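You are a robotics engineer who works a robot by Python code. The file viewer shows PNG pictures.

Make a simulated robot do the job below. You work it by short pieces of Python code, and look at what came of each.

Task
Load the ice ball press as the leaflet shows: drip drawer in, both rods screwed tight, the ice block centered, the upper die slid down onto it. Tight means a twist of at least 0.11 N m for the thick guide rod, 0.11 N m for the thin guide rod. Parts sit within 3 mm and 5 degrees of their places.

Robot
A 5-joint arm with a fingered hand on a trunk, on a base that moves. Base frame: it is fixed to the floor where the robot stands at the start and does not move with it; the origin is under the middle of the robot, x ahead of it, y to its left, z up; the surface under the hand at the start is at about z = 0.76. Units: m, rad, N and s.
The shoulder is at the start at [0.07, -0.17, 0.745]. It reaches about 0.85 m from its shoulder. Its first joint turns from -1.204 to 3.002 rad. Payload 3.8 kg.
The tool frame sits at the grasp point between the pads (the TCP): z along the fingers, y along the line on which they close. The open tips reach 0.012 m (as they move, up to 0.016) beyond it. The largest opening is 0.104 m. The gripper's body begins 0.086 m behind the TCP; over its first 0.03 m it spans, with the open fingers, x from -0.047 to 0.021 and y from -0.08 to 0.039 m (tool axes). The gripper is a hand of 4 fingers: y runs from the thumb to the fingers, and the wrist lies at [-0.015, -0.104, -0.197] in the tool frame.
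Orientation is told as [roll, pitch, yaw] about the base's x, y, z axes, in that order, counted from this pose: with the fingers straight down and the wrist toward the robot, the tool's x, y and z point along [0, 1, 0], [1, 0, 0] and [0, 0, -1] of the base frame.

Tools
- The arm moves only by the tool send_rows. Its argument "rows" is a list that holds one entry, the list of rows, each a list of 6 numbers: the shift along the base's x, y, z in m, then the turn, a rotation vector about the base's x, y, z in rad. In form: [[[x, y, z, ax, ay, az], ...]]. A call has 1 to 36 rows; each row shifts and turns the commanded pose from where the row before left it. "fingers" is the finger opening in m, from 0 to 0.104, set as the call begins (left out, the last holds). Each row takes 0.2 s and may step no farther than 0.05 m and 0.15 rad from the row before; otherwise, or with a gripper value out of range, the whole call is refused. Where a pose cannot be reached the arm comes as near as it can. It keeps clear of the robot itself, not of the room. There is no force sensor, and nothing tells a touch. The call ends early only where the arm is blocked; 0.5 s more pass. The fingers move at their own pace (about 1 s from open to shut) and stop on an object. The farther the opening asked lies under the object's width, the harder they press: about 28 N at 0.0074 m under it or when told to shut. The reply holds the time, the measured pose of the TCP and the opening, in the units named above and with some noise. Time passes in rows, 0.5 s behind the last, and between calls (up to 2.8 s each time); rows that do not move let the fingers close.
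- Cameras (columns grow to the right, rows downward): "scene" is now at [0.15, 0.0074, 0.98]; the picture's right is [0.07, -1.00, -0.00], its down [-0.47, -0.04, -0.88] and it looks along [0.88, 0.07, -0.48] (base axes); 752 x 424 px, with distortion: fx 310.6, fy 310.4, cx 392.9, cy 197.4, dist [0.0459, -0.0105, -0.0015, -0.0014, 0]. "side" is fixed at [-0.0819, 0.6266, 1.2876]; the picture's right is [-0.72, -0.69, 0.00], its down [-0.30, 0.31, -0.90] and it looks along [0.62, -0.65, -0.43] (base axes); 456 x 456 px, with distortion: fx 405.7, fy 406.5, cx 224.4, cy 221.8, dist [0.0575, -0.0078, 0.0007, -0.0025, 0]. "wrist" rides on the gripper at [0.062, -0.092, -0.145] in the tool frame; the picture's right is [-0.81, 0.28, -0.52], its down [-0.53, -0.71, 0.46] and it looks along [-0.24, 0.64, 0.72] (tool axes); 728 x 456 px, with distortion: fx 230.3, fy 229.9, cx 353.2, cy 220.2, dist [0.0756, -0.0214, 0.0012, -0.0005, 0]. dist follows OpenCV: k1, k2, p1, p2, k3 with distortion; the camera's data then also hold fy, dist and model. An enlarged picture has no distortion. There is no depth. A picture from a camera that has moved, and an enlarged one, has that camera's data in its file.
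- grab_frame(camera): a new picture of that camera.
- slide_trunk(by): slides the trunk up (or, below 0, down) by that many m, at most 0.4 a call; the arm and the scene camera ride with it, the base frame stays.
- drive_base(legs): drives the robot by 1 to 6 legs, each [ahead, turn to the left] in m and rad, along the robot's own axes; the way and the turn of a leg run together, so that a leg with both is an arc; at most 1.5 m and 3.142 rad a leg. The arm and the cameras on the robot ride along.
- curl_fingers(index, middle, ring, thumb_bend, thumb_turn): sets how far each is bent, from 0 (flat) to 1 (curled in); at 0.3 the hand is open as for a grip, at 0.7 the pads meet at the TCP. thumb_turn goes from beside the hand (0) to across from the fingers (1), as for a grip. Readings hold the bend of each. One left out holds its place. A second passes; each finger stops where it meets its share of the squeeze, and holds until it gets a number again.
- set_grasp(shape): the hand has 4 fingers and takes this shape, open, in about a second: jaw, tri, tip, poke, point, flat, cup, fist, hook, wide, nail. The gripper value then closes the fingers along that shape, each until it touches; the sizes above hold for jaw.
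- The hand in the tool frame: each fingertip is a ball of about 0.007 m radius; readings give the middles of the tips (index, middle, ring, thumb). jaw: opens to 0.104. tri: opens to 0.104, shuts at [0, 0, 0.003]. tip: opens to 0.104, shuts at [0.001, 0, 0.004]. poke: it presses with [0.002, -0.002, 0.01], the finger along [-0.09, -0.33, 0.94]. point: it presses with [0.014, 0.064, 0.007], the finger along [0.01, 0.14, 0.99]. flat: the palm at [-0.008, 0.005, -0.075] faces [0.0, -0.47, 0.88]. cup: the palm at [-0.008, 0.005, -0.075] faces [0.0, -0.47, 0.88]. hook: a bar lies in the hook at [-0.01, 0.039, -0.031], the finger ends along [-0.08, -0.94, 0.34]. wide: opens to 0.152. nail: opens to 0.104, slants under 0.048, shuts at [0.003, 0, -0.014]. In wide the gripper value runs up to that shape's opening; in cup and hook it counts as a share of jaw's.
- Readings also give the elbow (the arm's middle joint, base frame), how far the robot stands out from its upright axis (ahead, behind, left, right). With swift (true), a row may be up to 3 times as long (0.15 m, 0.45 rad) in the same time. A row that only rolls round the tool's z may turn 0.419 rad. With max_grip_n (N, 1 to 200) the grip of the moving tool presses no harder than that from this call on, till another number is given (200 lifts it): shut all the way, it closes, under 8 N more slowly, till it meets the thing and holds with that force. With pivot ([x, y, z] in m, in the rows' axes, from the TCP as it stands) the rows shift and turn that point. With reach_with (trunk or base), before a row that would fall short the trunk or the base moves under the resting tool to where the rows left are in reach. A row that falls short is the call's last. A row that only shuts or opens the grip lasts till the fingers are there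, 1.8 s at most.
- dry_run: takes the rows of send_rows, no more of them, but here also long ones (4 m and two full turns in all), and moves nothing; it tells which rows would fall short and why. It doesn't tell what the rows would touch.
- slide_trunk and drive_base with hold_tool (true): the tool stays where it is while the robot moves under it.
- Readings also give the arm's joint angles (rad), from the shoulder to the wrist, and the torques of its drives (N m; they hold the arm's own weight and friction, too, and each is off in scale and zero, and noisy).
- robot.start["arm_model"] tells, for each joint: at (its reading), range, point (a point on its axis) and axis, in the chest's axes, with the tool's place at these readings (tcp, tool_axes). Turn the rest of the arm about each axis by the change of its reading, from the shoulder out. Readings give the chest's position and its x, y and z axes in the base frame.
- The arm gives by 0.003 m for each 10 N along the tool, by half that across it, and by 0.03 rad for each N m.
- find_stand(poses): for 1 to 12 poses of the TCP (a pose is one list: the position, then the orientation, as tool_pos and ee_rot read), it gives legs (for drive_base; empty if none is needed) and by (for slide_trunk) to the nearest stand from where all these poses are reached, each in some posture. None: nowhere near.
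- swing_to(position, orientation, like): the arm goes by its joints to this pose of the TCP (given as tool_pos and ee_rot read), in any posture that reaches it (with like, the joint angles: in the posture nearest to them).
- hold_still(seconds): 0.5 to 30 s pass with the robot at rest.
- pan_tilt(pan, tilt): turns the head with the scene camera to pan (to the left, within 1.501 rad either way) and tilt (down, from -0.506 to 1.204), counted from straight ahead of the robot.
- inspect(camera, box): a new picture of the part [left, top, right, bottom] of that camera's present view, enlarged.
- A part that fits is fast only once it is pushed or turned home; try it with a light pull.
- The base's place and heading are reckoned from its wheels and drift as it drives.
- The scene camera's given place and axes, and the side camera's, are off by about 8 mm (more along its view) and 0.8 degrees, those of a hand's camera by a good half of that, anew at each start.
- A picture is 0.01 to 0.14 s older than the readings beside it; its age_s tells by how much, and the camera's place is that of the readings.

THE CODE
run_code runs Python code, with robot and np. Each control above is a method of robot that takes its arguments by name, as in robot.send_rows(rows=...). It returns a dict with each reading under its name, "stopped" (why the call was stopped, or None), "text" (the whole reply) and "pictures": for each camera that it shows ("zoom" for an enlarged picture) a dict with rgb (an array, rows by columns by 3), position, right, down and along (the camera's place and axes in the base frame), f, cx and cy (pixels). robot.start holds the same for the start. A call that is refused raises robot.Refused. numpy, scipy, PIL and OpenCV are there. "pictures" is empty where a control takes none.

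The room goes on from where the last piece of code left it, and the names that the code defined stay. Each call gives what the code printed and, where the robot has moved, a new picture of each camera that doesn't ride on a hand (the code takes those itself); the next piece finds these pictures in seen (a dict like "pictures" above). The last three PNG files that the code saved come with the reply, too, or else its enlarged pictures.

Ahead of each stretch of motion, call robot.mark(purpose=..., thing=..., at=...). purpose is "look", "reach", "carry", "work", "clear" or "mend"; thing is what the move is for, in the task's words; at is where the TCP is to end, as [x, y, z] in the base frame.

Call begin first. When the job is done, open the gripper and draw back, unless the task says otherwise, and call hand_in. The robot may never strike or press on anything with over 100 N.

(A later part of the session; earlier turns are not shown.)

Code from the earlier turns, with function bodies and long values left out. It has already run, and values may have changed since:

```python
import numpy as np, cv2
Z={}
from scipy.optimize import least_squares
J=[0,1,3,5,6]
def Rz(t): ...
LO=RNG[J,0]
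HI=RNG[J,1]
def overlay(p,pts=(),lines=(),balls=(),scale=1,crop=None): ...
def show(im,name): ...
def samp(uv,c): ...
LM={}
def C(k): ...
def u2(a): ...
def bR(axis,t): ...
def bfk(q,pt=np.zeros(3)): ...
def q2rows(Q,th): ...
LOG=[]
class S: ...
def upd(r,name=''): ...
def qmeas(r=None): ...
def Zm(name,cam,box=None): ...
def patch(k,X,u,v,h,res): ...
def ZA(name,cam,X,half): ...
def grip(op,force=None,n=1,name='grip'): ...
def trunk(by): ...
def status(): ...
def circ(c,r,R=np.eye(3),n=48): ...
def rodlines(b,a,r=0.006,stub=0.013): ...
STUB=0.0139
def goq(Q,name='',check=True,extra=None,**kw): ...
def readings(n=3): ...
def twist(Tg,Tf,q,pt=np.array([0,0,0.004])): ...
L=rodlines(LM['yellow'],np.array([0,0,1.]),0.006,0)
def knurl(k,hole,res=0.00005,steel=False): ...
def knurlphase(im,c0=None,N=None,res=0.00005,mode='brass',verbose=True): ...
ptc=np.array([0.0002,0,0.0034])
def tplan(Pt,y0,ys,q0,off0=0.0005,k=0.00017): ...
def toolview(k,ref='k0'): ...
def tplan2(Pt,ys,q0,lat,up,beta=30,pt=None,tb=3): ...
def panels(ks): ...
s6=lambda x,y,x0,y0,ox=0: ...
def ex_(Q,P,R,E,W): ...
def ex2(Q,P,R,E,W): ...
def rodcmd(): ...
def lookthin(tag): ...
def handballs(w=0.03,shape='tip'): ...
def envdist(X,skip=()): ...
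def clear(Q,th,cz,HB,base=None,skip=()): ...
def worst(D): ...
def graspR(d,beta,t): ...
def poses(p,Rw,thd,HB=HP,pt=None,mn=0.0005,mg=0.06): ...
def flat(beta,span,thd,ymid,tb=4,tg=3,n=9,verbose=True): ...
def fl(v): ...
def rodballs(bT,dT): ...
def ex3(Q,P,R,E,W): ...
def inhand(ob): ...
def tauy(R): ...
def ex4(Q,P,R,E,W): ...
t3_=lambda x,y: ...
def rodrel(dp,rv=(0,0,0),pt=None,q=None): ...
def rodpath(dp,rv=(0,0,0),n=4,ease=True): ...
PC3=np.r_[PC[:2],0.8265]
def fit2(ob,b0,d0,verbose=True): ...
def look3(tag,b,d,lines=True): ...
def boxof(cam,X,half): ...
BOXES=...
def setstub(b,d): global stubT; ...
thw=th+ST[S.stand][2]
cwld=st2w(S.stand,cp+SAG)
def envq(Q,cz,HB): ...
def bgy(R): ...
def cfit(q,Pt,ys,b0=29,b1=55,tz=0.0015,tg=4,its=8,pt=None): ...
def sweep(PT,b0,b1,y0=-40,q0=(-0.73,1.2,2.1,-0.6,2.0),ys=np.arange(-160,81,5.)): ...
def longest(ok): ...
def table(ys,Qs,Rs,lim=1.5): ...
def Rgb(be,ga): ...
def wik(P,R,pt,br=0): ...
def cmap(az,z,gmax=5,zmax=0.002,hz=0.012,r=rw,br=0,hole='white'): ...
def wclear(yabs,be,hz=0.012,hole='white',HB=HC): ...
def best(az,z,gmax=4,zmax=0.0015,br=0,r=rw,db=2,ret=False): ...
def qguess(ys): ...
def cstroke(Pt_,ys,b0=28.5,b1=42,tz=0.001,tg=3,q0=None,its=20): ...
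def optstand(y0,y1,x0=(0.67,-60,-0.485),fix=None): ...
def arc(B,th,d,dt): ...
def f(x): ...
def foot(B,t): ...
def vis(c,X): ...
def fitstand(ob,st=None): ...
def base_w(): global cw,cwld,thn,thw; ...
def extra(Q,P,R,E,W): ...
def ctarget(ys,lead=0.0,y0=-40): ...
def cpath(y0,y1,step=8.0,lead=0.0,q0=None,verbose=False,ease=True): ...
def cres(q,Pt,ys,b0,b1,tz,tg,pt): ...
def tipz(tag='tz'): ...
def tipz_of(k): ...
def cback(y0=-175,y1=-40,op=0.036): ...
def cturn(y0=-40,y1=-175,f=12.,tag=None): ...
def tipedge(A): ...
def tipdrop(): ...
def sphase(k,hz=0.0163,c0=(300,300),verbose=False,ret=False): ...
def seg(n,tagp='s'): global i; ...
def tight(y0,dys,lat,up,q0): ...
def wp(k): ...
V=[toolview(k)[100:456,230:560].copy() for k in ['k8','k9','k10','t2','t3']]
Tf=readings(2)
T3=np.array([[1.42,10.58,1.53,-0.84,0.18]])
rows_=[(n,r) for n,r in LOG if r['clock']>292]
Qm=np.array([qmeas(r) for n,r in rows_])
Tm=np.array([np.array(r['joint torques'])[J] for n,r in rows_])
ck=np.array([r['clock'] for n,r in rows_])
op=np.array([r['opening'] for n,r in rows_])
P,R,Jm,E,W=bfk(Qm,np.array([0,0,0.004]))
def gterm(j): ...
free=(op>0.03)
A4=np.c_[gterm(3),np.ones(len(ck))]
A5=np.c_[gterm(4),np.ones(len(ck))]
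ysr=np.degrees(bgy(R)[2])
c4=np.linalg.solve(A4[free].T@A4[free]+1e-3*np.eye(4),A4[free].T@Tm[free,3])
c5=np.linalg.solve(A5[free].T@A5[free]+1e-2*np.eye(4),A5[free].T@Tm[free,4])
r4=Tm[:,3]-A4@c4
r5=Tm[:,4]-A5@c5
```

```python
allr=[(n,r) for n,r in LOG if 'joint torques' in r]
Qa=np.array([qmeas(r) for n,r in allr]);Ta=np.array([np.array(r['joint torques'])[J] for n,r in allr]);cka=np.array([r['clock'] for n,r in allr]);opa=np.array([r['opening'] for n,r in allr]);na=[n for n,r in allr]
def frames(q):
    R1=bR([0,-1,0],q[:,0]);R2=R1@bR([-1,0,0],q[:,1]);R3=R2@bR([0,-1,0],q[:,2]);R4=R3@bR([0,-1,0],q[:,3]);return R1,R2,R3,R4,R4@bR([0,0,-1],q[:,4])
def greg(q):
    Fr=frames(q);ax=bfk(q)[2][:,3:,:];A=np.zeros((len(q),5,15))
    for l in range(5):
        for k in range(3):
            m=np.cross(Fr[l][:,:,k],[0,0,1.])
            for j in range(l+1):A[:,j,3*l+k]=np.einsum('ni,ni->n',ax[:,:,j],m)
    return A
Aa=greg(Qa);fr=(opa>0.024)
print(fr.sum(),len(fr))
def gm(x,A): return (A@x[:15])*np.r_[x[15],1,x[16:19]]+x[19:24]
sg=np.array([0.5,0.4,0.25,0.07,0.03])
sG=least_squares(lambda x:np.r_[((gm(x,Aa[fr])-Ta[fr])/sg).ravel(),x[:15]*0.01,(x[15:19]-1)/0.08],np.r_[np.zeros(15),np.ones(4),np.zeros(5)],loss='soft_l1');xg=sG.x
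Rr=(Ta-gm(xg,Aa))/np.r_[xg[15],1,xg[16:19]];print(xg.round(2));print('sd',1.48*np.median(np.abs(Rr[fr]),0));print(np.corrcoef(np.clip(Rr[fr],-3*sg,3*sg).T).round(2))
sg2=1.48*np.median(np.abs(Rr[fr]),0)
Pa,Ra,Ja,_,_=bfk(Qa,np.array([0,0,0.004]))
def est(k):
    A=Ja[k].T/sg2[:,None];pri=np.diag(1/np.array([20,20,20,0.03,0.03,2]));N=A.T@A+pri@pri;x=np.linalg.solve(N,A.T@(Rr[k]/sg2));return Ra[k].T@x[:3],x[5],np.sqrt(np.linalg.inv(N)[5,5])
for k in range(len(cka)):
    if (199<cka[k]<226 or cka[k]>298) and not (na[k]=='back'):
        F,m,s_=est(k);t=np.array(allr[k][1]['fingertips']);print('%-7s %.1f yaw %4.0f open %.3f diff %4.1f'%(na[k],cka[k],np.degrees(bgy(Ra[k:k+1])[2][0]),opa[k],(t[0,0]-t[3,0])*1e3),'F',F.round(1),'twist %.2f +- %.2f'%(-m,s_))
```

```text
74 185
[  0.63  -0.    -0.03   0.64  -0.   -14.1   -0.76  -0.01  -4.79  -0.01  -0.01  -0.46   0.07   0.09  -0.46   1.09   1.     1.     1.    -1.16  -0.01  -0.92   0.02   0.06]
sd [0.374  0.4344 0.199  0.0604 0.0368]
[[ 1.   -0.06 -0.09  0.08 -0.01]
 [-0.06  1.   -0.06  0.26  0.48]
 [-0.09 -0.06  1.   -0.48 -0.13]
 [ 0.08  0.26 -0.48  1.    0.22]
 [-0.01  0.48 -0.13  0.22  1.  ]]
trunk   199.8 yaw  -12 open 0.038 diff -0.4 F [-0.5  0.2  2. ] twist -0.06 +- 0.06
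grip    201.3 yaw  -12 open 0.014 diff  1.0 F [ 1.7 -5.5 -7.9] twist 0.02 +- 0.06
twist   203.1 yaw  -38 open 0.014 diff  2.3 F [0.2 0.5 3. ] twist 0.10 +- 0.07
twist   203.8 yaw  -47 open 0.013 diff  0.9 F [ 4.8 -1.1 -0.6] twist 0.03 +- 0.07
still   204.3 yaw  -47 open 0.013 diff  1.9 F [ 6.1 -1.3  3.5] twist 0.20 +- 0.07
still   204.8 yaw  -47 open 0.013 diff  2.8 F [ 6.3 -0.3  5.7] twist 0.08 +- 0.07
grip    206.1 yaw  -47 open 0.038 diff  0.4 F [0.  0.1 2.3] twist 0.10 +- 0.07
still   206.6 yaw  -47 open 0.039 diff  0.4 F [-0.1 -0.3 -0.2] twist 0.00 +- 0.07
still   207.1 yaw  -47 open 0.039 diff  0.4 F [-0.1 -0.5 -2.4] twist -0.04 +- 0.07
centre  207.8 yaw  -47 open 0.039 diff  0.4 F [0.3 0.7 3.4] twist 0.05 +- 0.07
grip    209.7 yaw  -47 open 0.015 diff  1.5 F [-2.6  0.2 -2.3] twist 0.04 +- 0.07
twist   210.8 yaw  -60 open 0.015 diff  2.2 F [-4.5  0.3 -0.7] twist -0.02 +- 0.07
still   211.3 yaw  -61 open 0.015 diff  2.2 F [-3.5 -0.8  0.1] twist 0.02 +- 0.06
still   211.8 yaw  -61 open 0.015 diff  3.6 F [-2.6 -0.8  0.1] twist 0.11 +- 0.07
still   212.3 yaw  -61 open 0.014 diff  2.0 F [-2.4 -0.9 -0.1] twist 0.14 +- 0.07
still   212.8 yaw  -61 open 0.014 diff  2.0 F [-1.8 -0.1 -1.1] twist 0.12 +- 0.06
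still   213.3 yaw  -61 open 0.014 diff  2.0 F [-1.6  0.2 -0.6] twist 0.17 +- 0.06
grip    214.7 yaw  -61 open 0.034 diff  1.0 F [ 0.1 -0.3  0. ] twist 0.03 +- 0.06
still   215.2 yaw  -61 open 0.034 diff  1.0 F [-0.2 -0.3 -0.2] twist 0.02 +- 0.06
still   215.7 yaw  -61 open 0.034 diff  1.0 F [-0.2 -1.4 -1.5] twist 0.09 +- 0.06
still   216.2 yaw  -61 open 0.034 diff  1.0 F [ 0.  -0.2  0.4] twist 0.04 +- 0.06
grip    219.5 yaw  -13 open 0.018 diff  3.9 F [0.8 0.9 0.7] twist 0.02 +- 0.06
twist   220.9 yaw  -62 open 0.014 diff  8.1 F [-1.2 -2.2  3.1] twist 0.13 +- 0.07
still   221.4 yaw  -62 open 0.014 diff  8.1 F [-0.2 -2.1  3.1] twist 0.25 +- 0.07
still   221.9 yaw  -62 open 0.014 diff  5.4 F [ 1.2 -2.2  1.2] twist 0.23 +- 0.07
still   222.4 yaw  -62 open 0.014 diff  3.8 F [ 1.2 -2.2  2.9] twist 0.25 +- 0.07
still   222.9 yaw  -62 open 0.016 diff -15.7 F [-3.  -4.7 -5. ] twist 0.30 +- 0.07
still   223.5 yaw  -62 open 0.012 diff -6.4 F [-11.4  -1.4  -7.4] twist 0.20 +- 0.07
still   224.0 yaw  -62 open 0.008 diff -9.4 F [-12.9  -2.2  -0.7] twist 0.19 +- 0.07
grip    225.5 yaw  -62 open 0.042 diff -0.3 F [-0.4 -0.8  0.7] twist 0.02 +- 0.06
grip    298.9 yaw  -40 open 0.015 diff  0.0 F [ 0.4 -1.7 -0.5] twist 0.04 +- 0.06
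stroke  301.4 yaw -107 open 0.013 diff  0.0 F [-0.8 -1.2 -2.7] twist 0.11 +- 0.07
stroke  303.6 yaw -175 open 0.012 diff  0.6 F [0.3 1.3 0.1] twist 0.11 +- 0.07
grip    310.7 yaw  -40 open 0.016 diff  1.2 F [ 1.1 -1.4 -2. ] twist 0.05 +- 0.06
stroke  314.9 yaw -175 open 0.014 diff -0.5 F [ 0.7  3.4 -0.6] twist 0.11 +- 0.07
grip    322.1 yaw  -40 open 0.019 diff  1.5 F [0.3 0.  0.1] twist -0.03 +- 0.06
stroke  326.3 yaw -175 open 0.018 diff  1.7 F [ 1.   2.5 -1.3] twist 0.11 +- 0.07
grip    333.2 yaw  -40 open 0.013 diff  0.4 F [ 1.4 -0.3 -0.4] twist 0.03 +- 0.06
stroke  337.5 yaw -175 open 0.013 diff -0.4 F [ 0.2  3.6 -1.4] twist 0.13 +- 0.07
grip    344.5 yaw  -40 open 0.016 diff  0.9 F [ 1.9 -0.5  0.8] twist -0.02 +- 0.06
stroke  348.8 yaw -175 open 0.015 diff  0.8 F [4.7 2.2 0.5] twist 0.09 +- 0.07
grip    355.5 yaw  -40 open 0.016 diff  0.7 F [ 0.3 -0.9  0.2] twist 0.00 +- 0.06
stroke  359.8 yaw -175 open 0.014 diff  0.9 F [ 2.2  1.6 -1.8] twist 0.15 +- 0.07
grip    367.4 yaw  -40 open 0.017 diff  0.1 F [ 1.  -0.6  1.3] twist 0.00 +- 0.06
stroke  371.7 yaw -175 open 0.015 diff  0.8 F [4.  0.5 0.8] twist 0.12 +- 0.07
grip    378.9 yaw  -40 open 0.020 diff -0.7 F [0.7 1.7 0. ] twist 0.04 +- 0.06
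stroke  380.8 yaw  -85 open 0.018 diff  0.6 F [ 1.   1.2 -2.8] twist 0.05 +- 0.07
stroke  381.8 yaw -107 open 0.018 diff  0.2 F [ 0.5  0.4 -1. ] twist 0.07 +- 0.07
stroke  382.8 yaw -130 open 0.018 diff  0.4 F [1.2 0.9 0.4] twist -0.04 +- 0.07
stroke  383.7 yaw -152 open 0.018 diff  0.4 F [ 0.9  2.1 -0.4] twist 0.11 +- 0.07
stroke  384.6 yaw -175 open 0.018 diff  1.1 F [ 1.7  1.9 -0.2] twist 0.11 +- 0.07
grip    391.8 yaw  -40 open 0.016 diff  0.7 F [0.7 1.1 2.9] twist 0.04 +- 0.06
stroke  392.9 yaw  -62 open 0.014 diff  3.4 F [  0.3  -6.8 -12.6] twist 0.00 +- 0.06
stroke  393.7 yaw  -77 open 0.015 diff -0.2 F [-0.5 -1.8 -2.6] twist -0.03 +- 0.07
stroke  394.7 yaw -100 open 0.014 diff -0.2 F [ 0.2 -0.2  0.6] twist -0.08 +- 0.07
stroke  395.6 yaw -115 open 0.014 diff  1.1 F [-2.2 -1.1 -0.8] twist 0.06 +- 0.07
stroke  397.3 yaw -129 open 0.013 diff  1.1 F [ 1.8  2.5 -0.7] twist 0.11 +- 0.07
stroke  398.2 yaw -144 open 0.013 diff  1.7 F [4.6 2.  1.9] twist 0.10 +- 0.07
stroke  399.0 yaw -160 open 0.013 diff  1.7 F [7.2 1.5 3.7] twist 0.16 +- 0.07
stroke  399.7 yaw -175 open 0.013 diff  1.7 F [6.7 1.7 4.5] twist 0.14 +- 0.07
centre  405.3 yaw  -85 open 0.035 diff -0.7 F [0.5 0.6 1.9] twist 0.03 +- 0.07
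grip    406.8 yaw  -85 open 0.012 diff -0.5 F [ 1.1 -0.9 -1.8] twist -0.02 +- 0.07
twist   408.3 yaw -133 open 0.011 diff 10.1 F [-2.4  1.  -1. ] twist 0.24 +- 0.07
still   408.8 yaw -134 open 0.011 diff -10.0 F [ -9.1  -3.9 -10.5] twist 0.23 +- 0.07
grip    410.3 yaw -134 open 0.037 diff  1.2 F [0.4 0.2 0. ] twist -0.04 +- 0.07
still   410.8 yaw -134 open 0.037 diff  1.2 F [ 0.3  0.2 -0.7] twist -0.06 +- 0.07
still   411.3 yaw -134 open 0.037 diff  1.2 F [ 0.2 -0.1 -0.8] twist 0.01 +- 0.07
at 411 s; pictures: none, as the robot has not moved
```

```python
y_now=float(np.degrees(bgy(bfk(S.q[None])[1])[2][0]));P_now=bfk(S.q[None],ptc)[0][0];print(y_now,(P_now-ctarget([y_now])[0])*1000)
def cpose_at(y,lat=0,alo=0,up=0,base=None):
    base=P_base if base is None else base
    return base+(ctarget([y])[0]-ctarget([y_base])[0])+u2(np.radians(y+90))*lat+u2(np.radians(y))*alo+[0,0,up]
y_base=y_now;P_base=P_now+u2(np.radians(y_now+90))*(-0.0010)+u2(np.radians(y_now))*(-0.0005)+[0,0,-0.0016]
def qat(y,**k):return cstroke(cpose_at(y,**k)[None],[y],its=25,tz=0.0004,tg=1.5)[0][0]
goq(np.array([S.q,qat(y_now)]),'centre');wp('u0')
Zm('u0_sd','side',BOXES['sd']);show(overlay(C('u0_sd'),scale=2),'b.png')
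panels(['k7','t6','u0'])
```

```text
-133.99866141304253 [ 1.0787 -1.0423  0.8007]
t 411.7 tcp [0.4567 0.0095 0.8418] rpy [ 29.7   0.  -47.7] open 0.0366 | cz 1.3125 (1.3098) th 85.97 | meas-cmd [-1.3  1.7  1.6] [-0.19 -0.03  0.3 ] dq [ 0.004 -0.001  0.007 -0.01  -0.008] tau [ 3.71 11.11  2.21 -0.18  0.03]
   u0 tips [ 0.0006  0.0261  0.0035 -0.0006 -0.0277  0.0021] diff 1.2 phase 13.2 tau [ 3.71 11.11  2.21 -0.18  0.03]
at 412 s; pictures: scene, side, b.png, a.png
```

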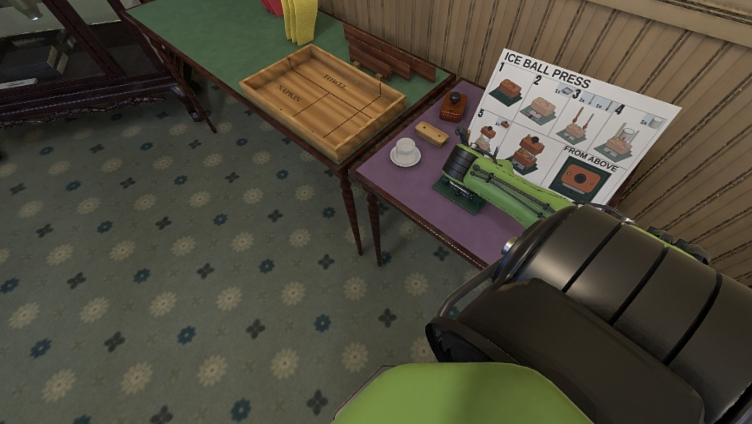

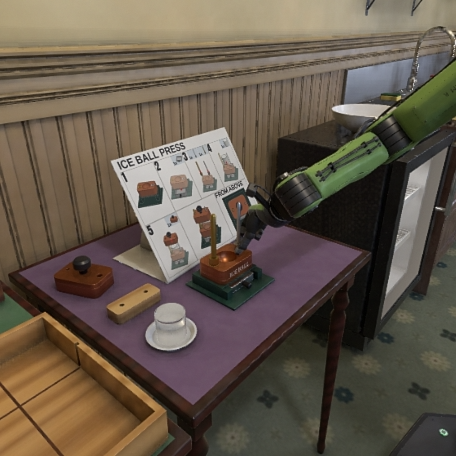

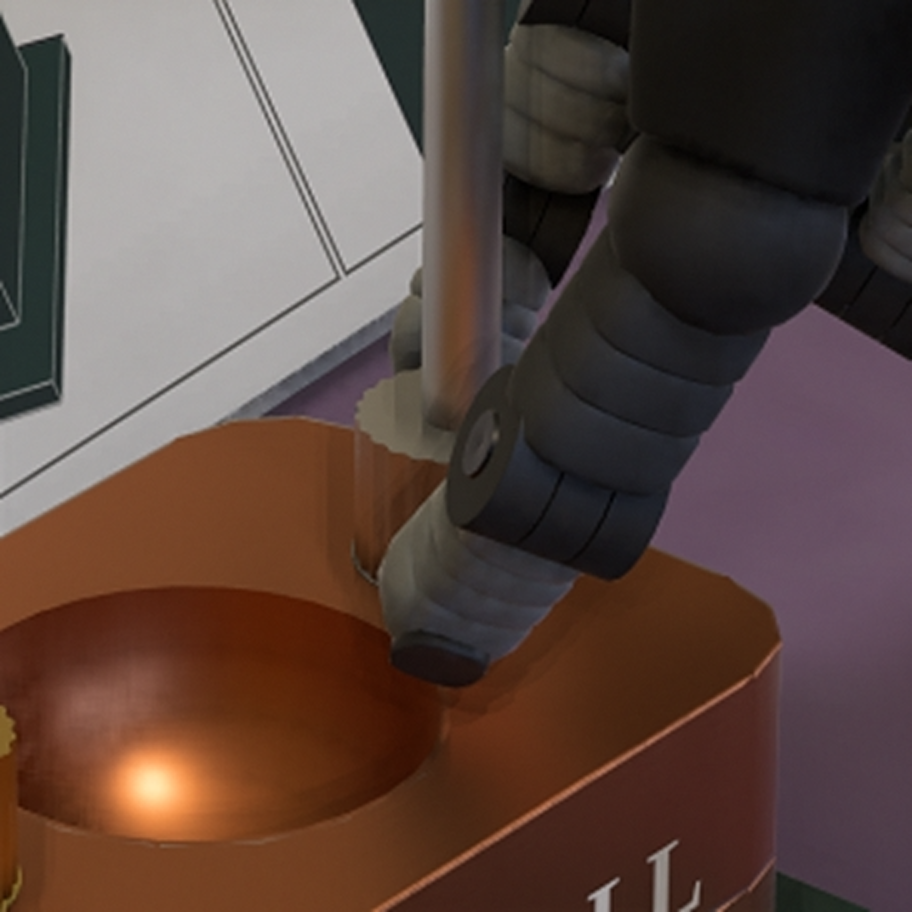

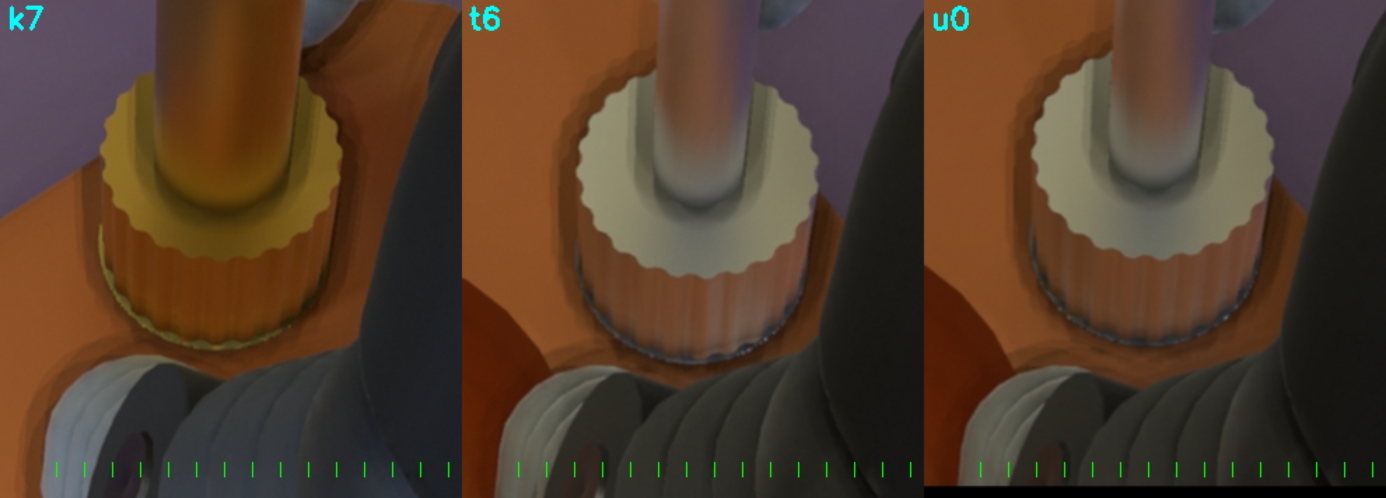

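```python
def wp(k):
    ZA(k,'wrist',LM['white']+[0,0,0.012],61);t=np.array(S.r['fingertips'])
    try:ph=sphase(k,0.016)
    except Exception:ph=np.nan
    q=qmeas()[None];rr=((np.array(S.r['joint torques'])[J]-gm(xg,greg(q)))/np.r_[xg[15],1,xg[16:19]])[0];P,R,Jm,_,_=bfk(q,np.array([0,0,0.004]))
    A=Jm[0].T/sg2[:,None];pri=np.diag(1/np.array([20,20,20,0.03,0.03,2]));x=np.linalg.solve(A.T@A+pri@pri,A.T@(rr/sg2))
    print('  ',k,'tips',(t[[0,3]].ravel()*1e3).round(1),'diff %.1f'%((t[0,0]-t[3,0])*1e3),'phase %.1f'%ph,'F',(R[0].T@x[:3]).round(1),'twist %.2f'%-x[5]);return t
robot.mark(purpose='work',thing='thin guide rod, tighten',at=[0.4627,0.0043,0.840])
upd(robot.send_rows(rows=[[[0.]*6]],fingers=0.0,max_grip_n=200.),'grip');wp('u1');ks=['u1'];y=y_now
for j,dy in enumerate((7,7,7,7)):
    y-=dy;goq(np.array([S.q,qat(y,lat=0.0002*(j+1),up=-0.0001*(j+1))]),'twist');k='u%d'%(j+2);ks.append(k);t=wp(k)
    if t[3,0]>0.002 or t[3,0]<-0.006 or t[3,1]>-0.0105 or t[3,2]<0.0003:grip(0.038);print('let go');break
panels(ks[-4:])
```

```text
u1 tips [  0.2  13.9   3.9   0.3 -15.4   2.5] diff -0.1 phase 13.2 F [ 0.9 -1.7 -1.3] twist 0.04
t 414.2 tcp [0.4574 0.0098 0.8403] rpy [ 29.4   0.8 -55. ] open 0.0114 | cz 1.3125 (1.3105) th 85.97 | meas-cmd [-0.8  1.9  0.1] [ 0.33 -0.09  0.01] dq [ 0.001  0.001  0.005 -0.005  0.   ] tau [ 3.89  9.23  2.61 -0.04  0.01]
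   u2 tips [  0.2  13.9   3.9  -1.6 -14.2   2.1] diff 1.8 phase 13.7 F [-2.2 -2.2  0.7] twist 0.08
t 414.9 tcp [0.4588 0.0108 0.8389] rpy [ 28.7   1.2 -61.7] open 0.0114 | cz 1.3125 (1.3119) th 85.97 | meas-cmd [ 0.5  2.7 -1.3] [0.1  0.11 0.37] dq [ 0.004  0.001  0.005 -0.003 -0.007] tau [ 4.06  8.74  2.37 -0.29  0.07]
   u3 tips [  0.6  14.1   5.1  -3.8 -13.6   1.6] diff 4.4 phase 13.4 F [-3.1 -1.6  0.9] twist 0.20
t 415.6 tcp [0.459  0.0112 0.839 ] rpy [ 28.4   1.4 -68.6] open 0.0111 | cz 1.3125 (1.3119) th 85.97 | meas-cmd [ 0.5  3.  -1.2] [-0.06  0.07  0.44] dq [ 0.005  0.001  0.004 -0.002 -0.01 ] tau [ 4.94  8.39  1.75 -0.72  0.05]
   u4 tips [  2.3  14.    5.1  -5.  -12.9   1.4] diff 7.3 phase 13.6 F [-3.9 -0.1  0.3] twist 0.21
t 416.2 tcp [0.464  0.0071 0.838 ] rpy [ 28.2   1.7 -75.6] open 0.01 | cz 1.3125 (1.3098) th 85.97 | meas-cmd [ 5.3 -1.1 -2.2] [-0.1   0.07  0.45] dq [-0.002  0.008  0.002  0.004 -0.009] tau [ 7.49  3.55  4.99 -1.12 -0.16]
   u5 tips [ 2.4  7.1  2.3 12.7 -1.2 -1.8] diff -10.3 phase nan F [-12.2  -6.5  -9.1] twist 0.32
t 417.7 tcp [0.4568 0.0108 0.84  ] rpy [ 28.3   1.9 -75.8] open 0.0405 | cz 1.3125 (1.3113) th 85.97 | meas-cmd [-1.9  2.6 -0.2] [0.19 0.09 0.22] dq [ 0.002 -0.001  0.01  -0.008 -0.004] tau [ 6.15 11.36  2.6  -0.25  0.09]
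   tips [[0.0007, 0.0261, 0.0041], [-0.0092, -0.0046, -0.048], [-0.025, -0.0074, -0.0555], [0.0, -0.0267, 0.0032]] [0.55, 0.93, 0.95, 0.55, 1.0]
let go
at 418 s; pictures: scene, side, a.png
```

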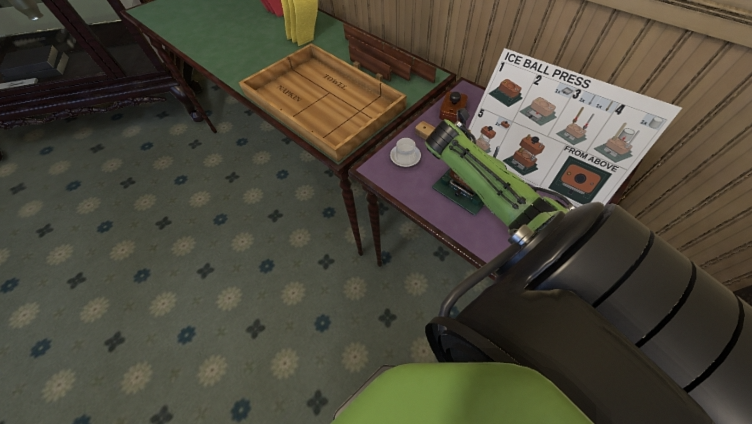

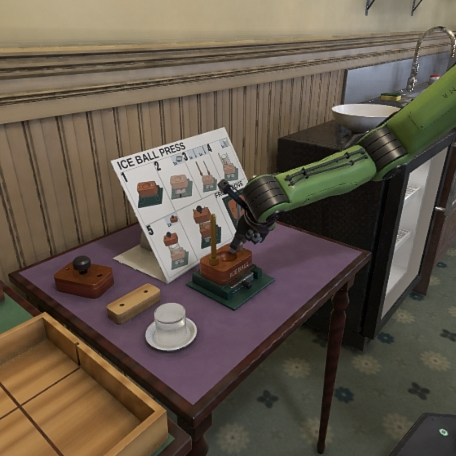

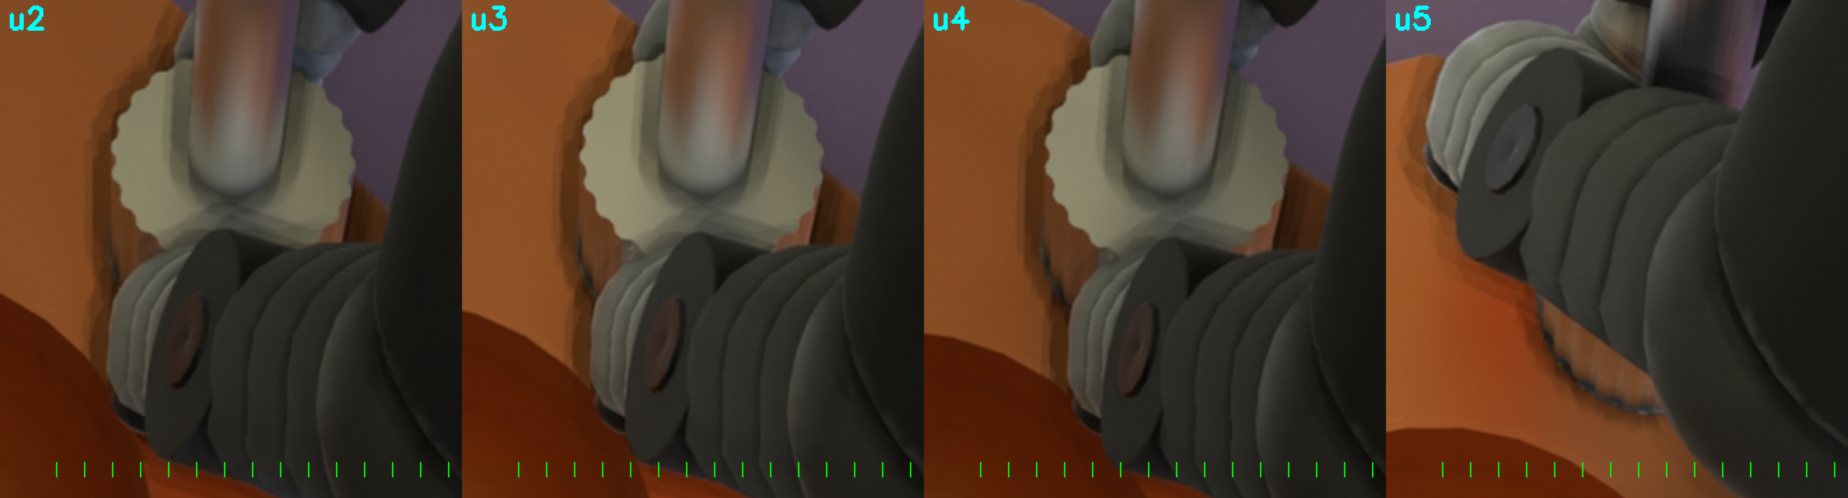

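```python
wp('u6')
for j in range(2):
    upd(robot.hold_still(seconds=0.5),'still');wp('u%d'%(7+j))
panels(['u1','u4','u6'])
for k in ['k0','k1','k2','k3','k4','k5','k6','k7','k8','k9','k10','k11','k15']:
    try:
        im=knurl(k,'yellow');print(k,Z[k]['reading']['clock'],'%.1f'%(knurlphase(im,(293,265),N=24,verbose=False)%15))
    except Exception as e:print(k,e)
```

```text
u6 tips [  0.7  26.1   4.1   0.  -26.7   3.2] diff 0.7 phase 13.5 F [ 0.9  0.2 -0.3] twist -0.03
   u7 tips [  0.7  26.1   4.1   0.  -26.7   3.2] diff 0.7 phase 13.4 F [0.6 0.4 0.2] twist -0.02
   u8 tips [  0.7  26.1   4.1   0.  -26.7   3.2] diff 0.7 phase 13.4 F [ 0.3 -0.  -0.1] twist 0.00
k0 201.3 1.8
k1 203.1 4.2
k2 203.8 4.1
k3 207.1 4.1
k4 209.7 9.0
k5 211.8 4.2
k6 216.2 4.8
k7 218.2 4.7
k8 219.5 4.8
k9 220.9 15.0
k10 221.4 15.0
k11 222.4 4.6
k15 225.5 4.5
at 419 s; pictures: scene, side, a.png
```

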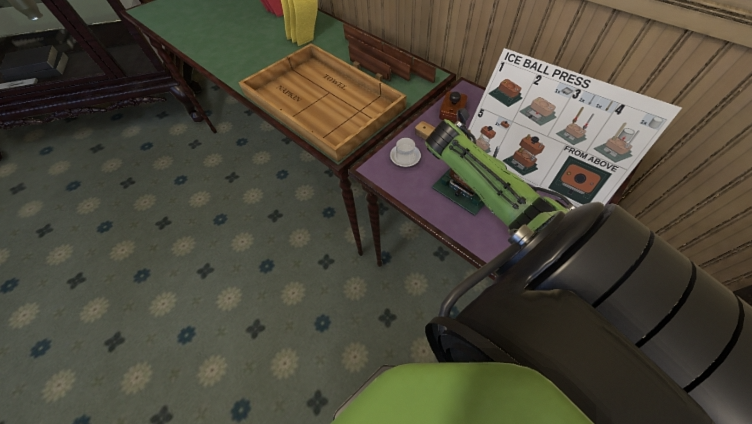

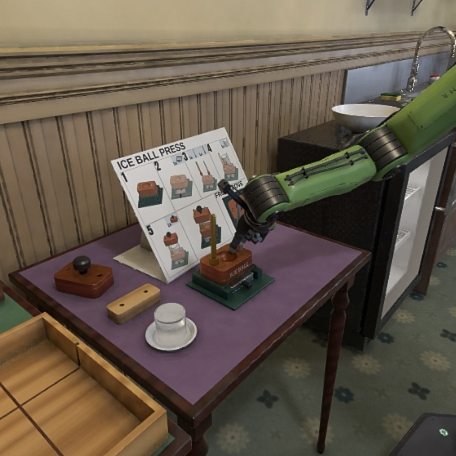

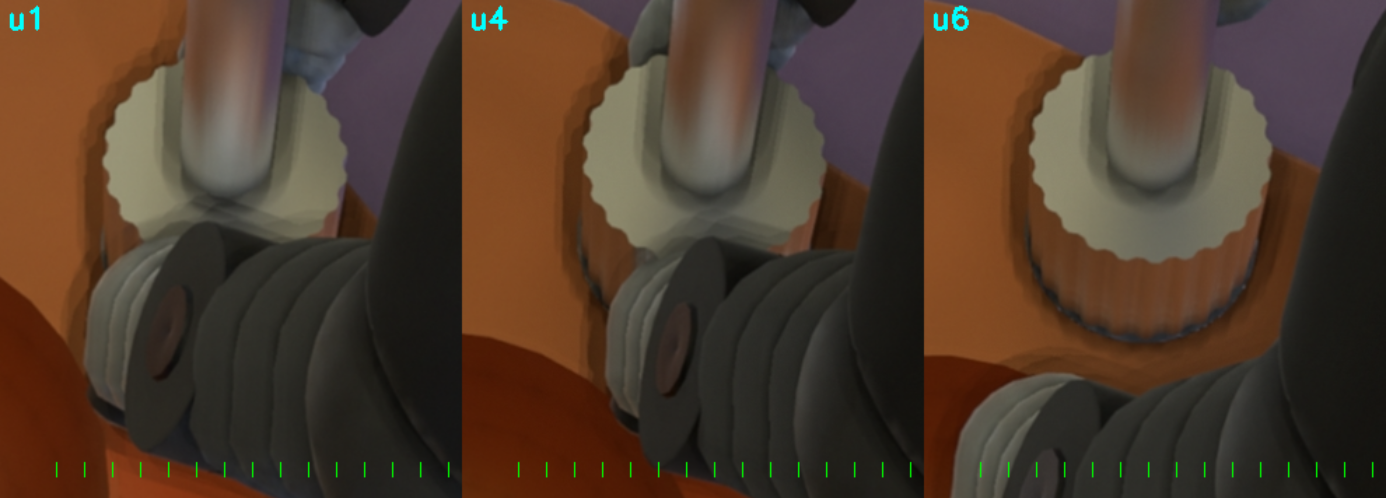

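```python
ttop=LM['white']+[0,0,0.118]
base_w();relw=Rz(-thw)@(LM['white']-cwld);r_w=np.hypot(*relw[:2]);az_r=np.degrees(np.arctan2(relw[1],relw[0]));print(r_w,az_r)
def runs(rel,hole,zs,brange,gmax=3,zmax=0.001,hz=0.0115):
    out=[]
    YS_=np.arange(-200,140,3.);BS_=np.arange(brange[0],brange[1]+.1,1.5);Y_,B_=[a.ravel() for a in np.meshgrid(YS_,BS_,indexing='ij')]
    R_=bR([0,0,1],np.radians(Y_))@Rgb(np.radians(B_),0*B_);Rg_=bR([0,0,1],np.radians(Y_))@Rgb(np.radians(B_),0*B_+np.radians(1))
    wc=np.min(list(wclear(Y_+np.degrees(thw),B_,hz=hz,hole=hole,HB=handballs(0.03)).values()),0).reshape(len(YS_),-1)
    for br in (0,1):
      for z in zs:
        P=np.tile(np.r_[rel[:2],z],(len(Y_),1));q,f=wik(P,R_,ptc,br);sl=np.abs(wik(P,Rg_,ptc,br)[1]-f)*gmax+np.abs(wik(P+[0,0,zmax],R_,ptc,br)[1]-f)
        f=f.reshape(len(YS_),-1);ok=(np.abs(f)<=sl.reshape(f.shape)+0.3)&(np.minimum(q-LO,HI-q).min(1)>0.05).reshape(f.shape)&(wc>0.002)
        n,a,b_=longest(ok.any(1))
        if n>5:out.append((int(3*(n-1)),br,round(float(z),3),float(YS_[b_]),float(YS_[a]),[float(BS_[ok[j]].mean().round()) for j in(b_,(a+b_)//2,a)]))
    return sorted(out,reverse=True)
zs=np.arange(-0.62,-0.05,0.01)
for brange in((45,55),(52,66),(-85,-58)):print(brange,*runs(relw,'white',zs,brange)[:6],sep='\n  ')
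```

```text
0.6768819268531031 -59.18821154041206
(45, 55)
  (15, 0, -0.37, -131.0, -146.0, [46.0, 46.0, 45.0])
  (15, 0, -0.38, -128.0, -143.0, [46.0, 46.0, 45.0])
(52, 66)
(-85, -58)
  (21, 0, -0.24, -17.0, -38.0, [-72.0, -62.0, -58.0])
  (18, 0, -0.23, -20.0, -38.0, [-70.0, -64.0, -58.0])
  (15, 0, -0.21, -20.0, -35.0, [-73.0, -66.0, -61.0])
  (15, 0, -0.22, -20.0, -35.0, [-72.0, -65.0, -61.0])
  (15, 0, -0.25, -20.0, -35.0, [-67.0, -62.0, -58.0])
  (15, 0, -0.26, -20.0, -35.0, [-66.0, -60.0, -58.0])
at 419 s; pictures: none, as the robot has not moved
```

```python
def sphase2(k,hz=0.016):
    im,uv=patch(k,LM['white']+[0,0,hz],np.array([0,-1.,0]),np.array([1.,0,0]),300,0.00005)
    f=im.astype(np.float32)+1;g=np.clip(f[...,1]/f[...,0],0,1.0);m=((g>0.88)&(f[...,1]>70)&(f[...,2]<f[...,1]*0.93)).astype(np.uint8)
    cs=np.vstack([c[:,0] for c in cv2.findContours(m,cv2.RETR_EXTERNAL,cv2.CHAIN_APPROX_NONE)[0] if len(c)>150]).astype(float)
    G=np.array([(x,y) for x in range(220,381,2) for y in range(200,381,2)],float);n=(np.abs(np.linalg.norm(cs[None,::3]-G[:,None],axis=2)-209)<6).sum(1);c=G[n.argmax()]
    w=np.abs(np.linalg.norm(cs-c,axis=1)-209)<9;c=least_squares(lambda c:np.linalg.norm(cs[w]-c,axis=1)-210,c).x
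    p,q=Z[k],Z['k0'];u=(np.array(samp(uv,c))-[p['cx'],p['cy']])/p['f']*q['f']+[q['cx'],q['cy']]
    return ((u-[230,100])*1.4).round()
print({k:sphase2(k) for k in['t1','t3','u0','u4','u6','s16','r12']})
y_base=-134;Q=np.array([S.q]+[qat(y_,lat=-0.0004*(y_+162)/62,up=0.0003) for y_ in np.linspace(-162,-100,10)[1:]]);print(np.linalg.norm(q2rows(Q,0)[:,3:],axis=1).max())
goq(Q,'back');wp('v0');print(sphase2('v0'));panels(['k7','u0','v0'])
```

```text
{'t1': array([232., 146.]), 't3': array([263., 140.]), 'u0': array([229., 146.]), 'u4': array([242., 153.]), 'u6': array([227., 147.]), 's16': array([183., 159.]), 'r12': array([216., 146.])}
0.12166710574508836
t 420.9 tcp [0.4582 0.0107 0.8389] rpy [ 32.5  -0.2 -13.8] open 0.0405 | cz 1.3125 (1.3113) th 85.97 | meas-cmd [ 0.2  3.3 -1.5] [-0.03 -0.07  0.28] dq [ 0.003 -0.     0.002 -0.001 -0.007] tau [ 1.15 10.78  0.83 -0.09  0.01]
   v0 tips [  0.7  26.1   4.1   0.  -26.7   3.2] diff 0.7 phase 13.6 F [0.2 0.5 0.8] twist -0.07
[229. 145.]
at 421 s; pictures: scene, side, a.png
```

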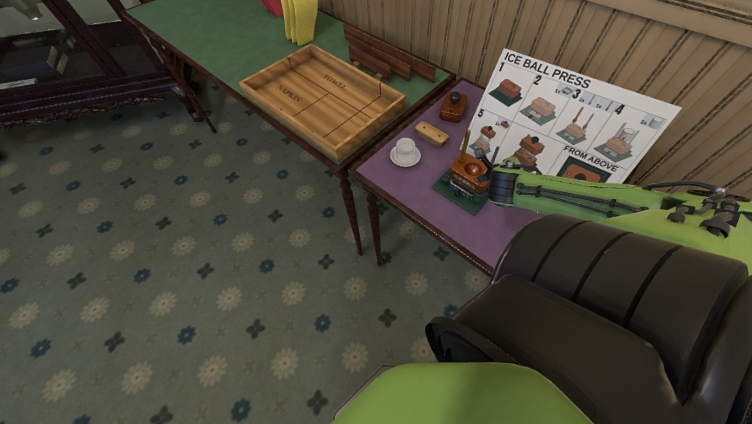

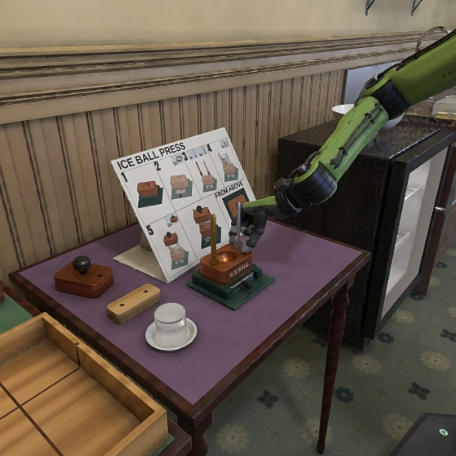

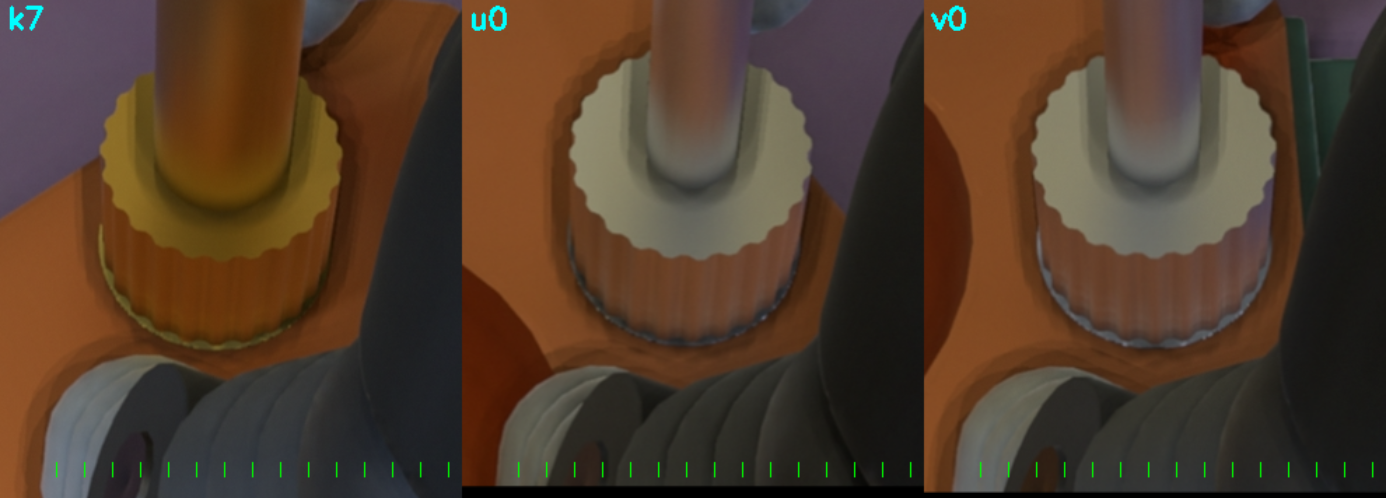

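```python
robot.mark(purpose='work',thing='thin guide rod, tighten',at=[0.4627,0.0043,0.840])
lat=-0.0012
goq(np.array([S.q,qat(-100,lat=lat,up=0.0003)]),'centre',fingers=0.032)
upd(robot.send_rows(rows=[[[0.]*6]],fingers=0.0,max_grip_n=20.),'grip');wp('v1');print(sphase2('v1'));ks=['v1'];y=-100;held=True
for j,dy in enumerate((8,8,6)):
    y-=dy;goq(np.array([S.q,qat(y,lat=lat,up=0.0003)]),'twist');k='v%d'%(j+2);ks.append(k);t=wp(k)
    if t[3,0]>0.002 or t[3,1]>-0.0105 or t[3,2]<0.0003:grip(0.038);print('let go');held=False;break
    print(sphase2(k))
    if t[0,0]-t[3,0]>0.0045:break
panels(ks[-4:])
```

```text
t 421.8 tcp [0.4572 0.0082 0.8395] rpy [ 32.7  -0.2 -13.8] open 0.0298 | cz 1.3125 (1.3113) th 85.97 | meas-cmd [-0.6  1.6 -0.9] [ 0.1  -0.16  0.22] dq [-0.001  0.005  0.005 -0.003  0.002] tau [-0.07 11.26  1.23 -0.15  0.1 ]
   v1 tips [  0.   13.9   3.8  -0.3 -15.6   2.7] diff 0.3 phase 13.6 F [ 0.7 -0.8 -1. ] twist 0.08
[214. 148.]
t 424.0 tcp [0.4562 0.01   0.8394] rpy [ 32.6  -0.3 -21.7] open 0.0138 | cz 1.3125 (1.3113) th 85.97 | meas-cmd [-1.4  3.4 -1. ] [-0.31 -0.12  0.31] dq [ 0.006  0.     0.004 -0.005 -0.009] tau [ 0.46  8.81  1.63  0.   -0.04]
   v2 tips [  0.3  15.3   4.5  -2.5 -14.1   1.9] diff 2.8 phase 13.5 F [-2.6 -2.3  1.4] twist 0.08
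[222. 147.]
t 424.8 tcp [0.4577 0.0105 0.8396] rpy [ 32.7  -0.1 -29.5] open 0.0139 | cz 1.3125 (1.3113) th 85.97 | meas-cmd [ 0.2  3.9 -0.8] [ 0.25 -0.08  0.58] dq [ 0.003  0.002  0.004  0.002 -0.006] tau [-0.08  8.71  0.92 -0.59  0.03]
   v3 tips [  0.3  15.3   4.5  -4.1 -14.2   1.9] diff 4.4 phase 13.5 F [-4.  -0.7  1. ] twist 0.22
[231. 147.]
t 425.5 tcp [0.455  0.0063 0.8396] rpy [ 31.7   0.  -35.9] open 0.0137 | cz 1.3125 (1.3107) th 85.97 | meas-cmd [-2.4 -0.4 -0.8] [0.11 0.03 0.16] dq [-0.001  0.002  0.008 -0.004  0.   ] tau [ 3.97 12.27  2.05  0.22  0.22]
   v4 tips [  0.3  15.3   4.5  -1.6 -12.9   1.6] diff 1.9 phase 13.6 F [3.1 0.3 1. ] twist 0.08
[193. 140.]
at 425 s; pictures: scene, side, a.png
```

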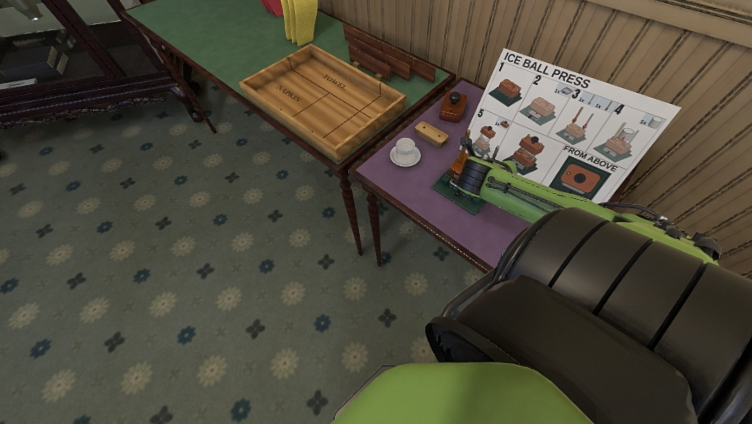

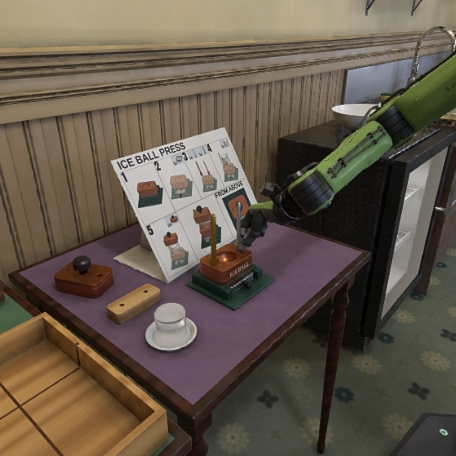

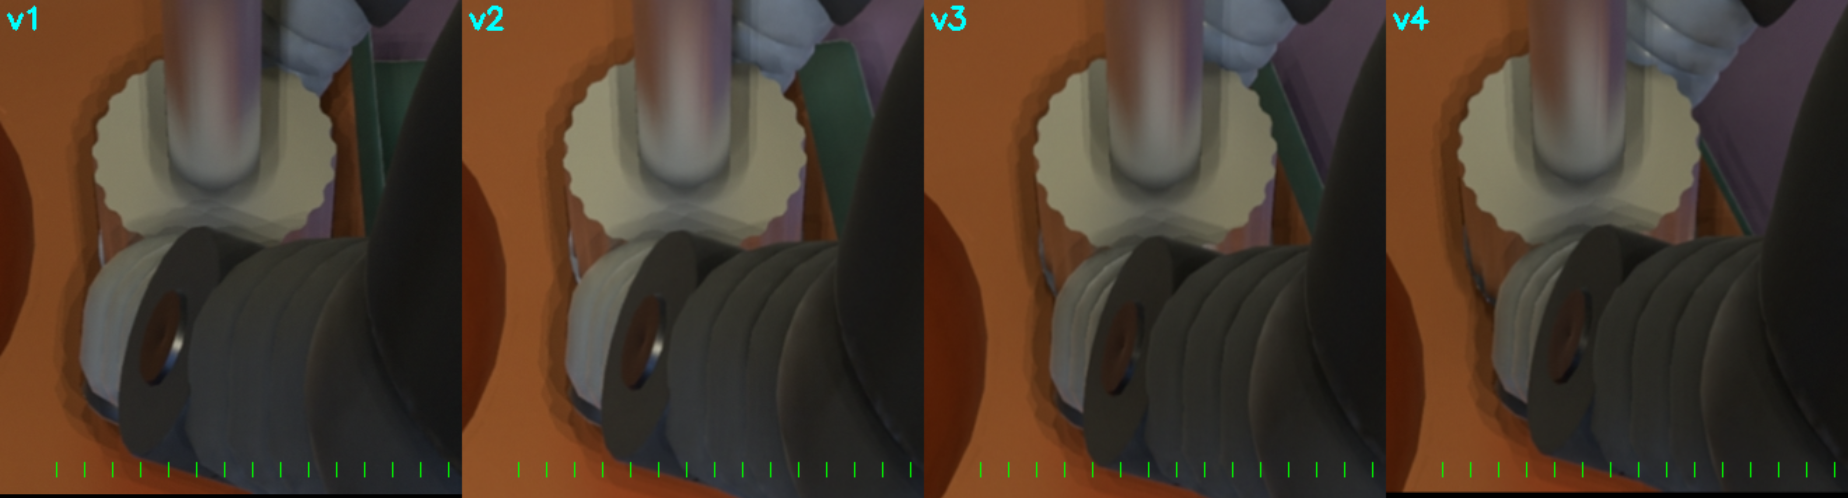

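```python
robot.mark(purpose='clear',thing='thin guide rod',at=[0.457,0.008,0.975])
grip(0.038,200);wp('v5')
trunk(0.135)
ZA('ice_sc','scene',LM['icetop']-[0,0,0.025],40);ZA('ice_sd','side',LM['icetop']-[0,0,0.025],38);ZA('die_sc0','scene',LM['knobtop']-[0,0,0.035],45);ZA('die_sd0','side',LM['knobtop']-[0,0,0.035],40)
Zm('v6_sd','side',BOXES['sd2'])
show(overlay(C('ice_sc'),pts=[LM['icetop']],lines=[circ(LM['icetop'],0.027)],scale=2),'a.png');show(overlay(C('ice_sd'),pts=[LM['icetop']],lines=[circ(LM['icetop'],0.027)],scale=3),'b.png')
show(overlay(C('v6_sd'),lines=L+rodlines(LM['white'],np.array([0,0,1.]),0.004,STUB),scale=2),'c.png')
```

```text
t 426.8 tcp [0.4572 0.0084 0.841 ] rpy [ 31.7   0.  -35.9] open 0.0359 | cz 1.3125 (1.3097) th 85.97 | meas-cmd [-0.2  1.8  0.6] [0.11 0.03 0.16] dq [ 0.005  0.002  0.005 -0.004 -0.003] tau [ 1.44 11.69  1.83 -0.1   0.09]
   tips [[-0.0002, 0.0264, 0.0049], [-0.0077, -0.0039, -0.0485], [-0.0252, -0.0069, -0.0565], [-0.0004, -0.0283, 0.0029]] [0.55, 0.93, 0.96, 0.56, 1.0]
   v5 tips [ -0.2  26.4   4.9  -0.4 -28.3   2.9] diff 0.2 phase 13.4 F [0.2 0.3 0.2] twist -0.00
t 428.9 tcp [0.4568 0.0102 0.9743] rpy [ 31.8  -0.1 -35.9] open 0.0359 | cz 1.4475 (1.4432) th 85.97 | meas-cmd [-0.6  3.6 -1.1] [ 0.09 -0.1   0.16] dq [ 0.003  0.003  0.008 -0.006 -0.001] tau [ 1.94 11.56  2.1  -0.18  0.05]
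at 429 s; pictures: scene, side, a.png, b.png, c.png
```

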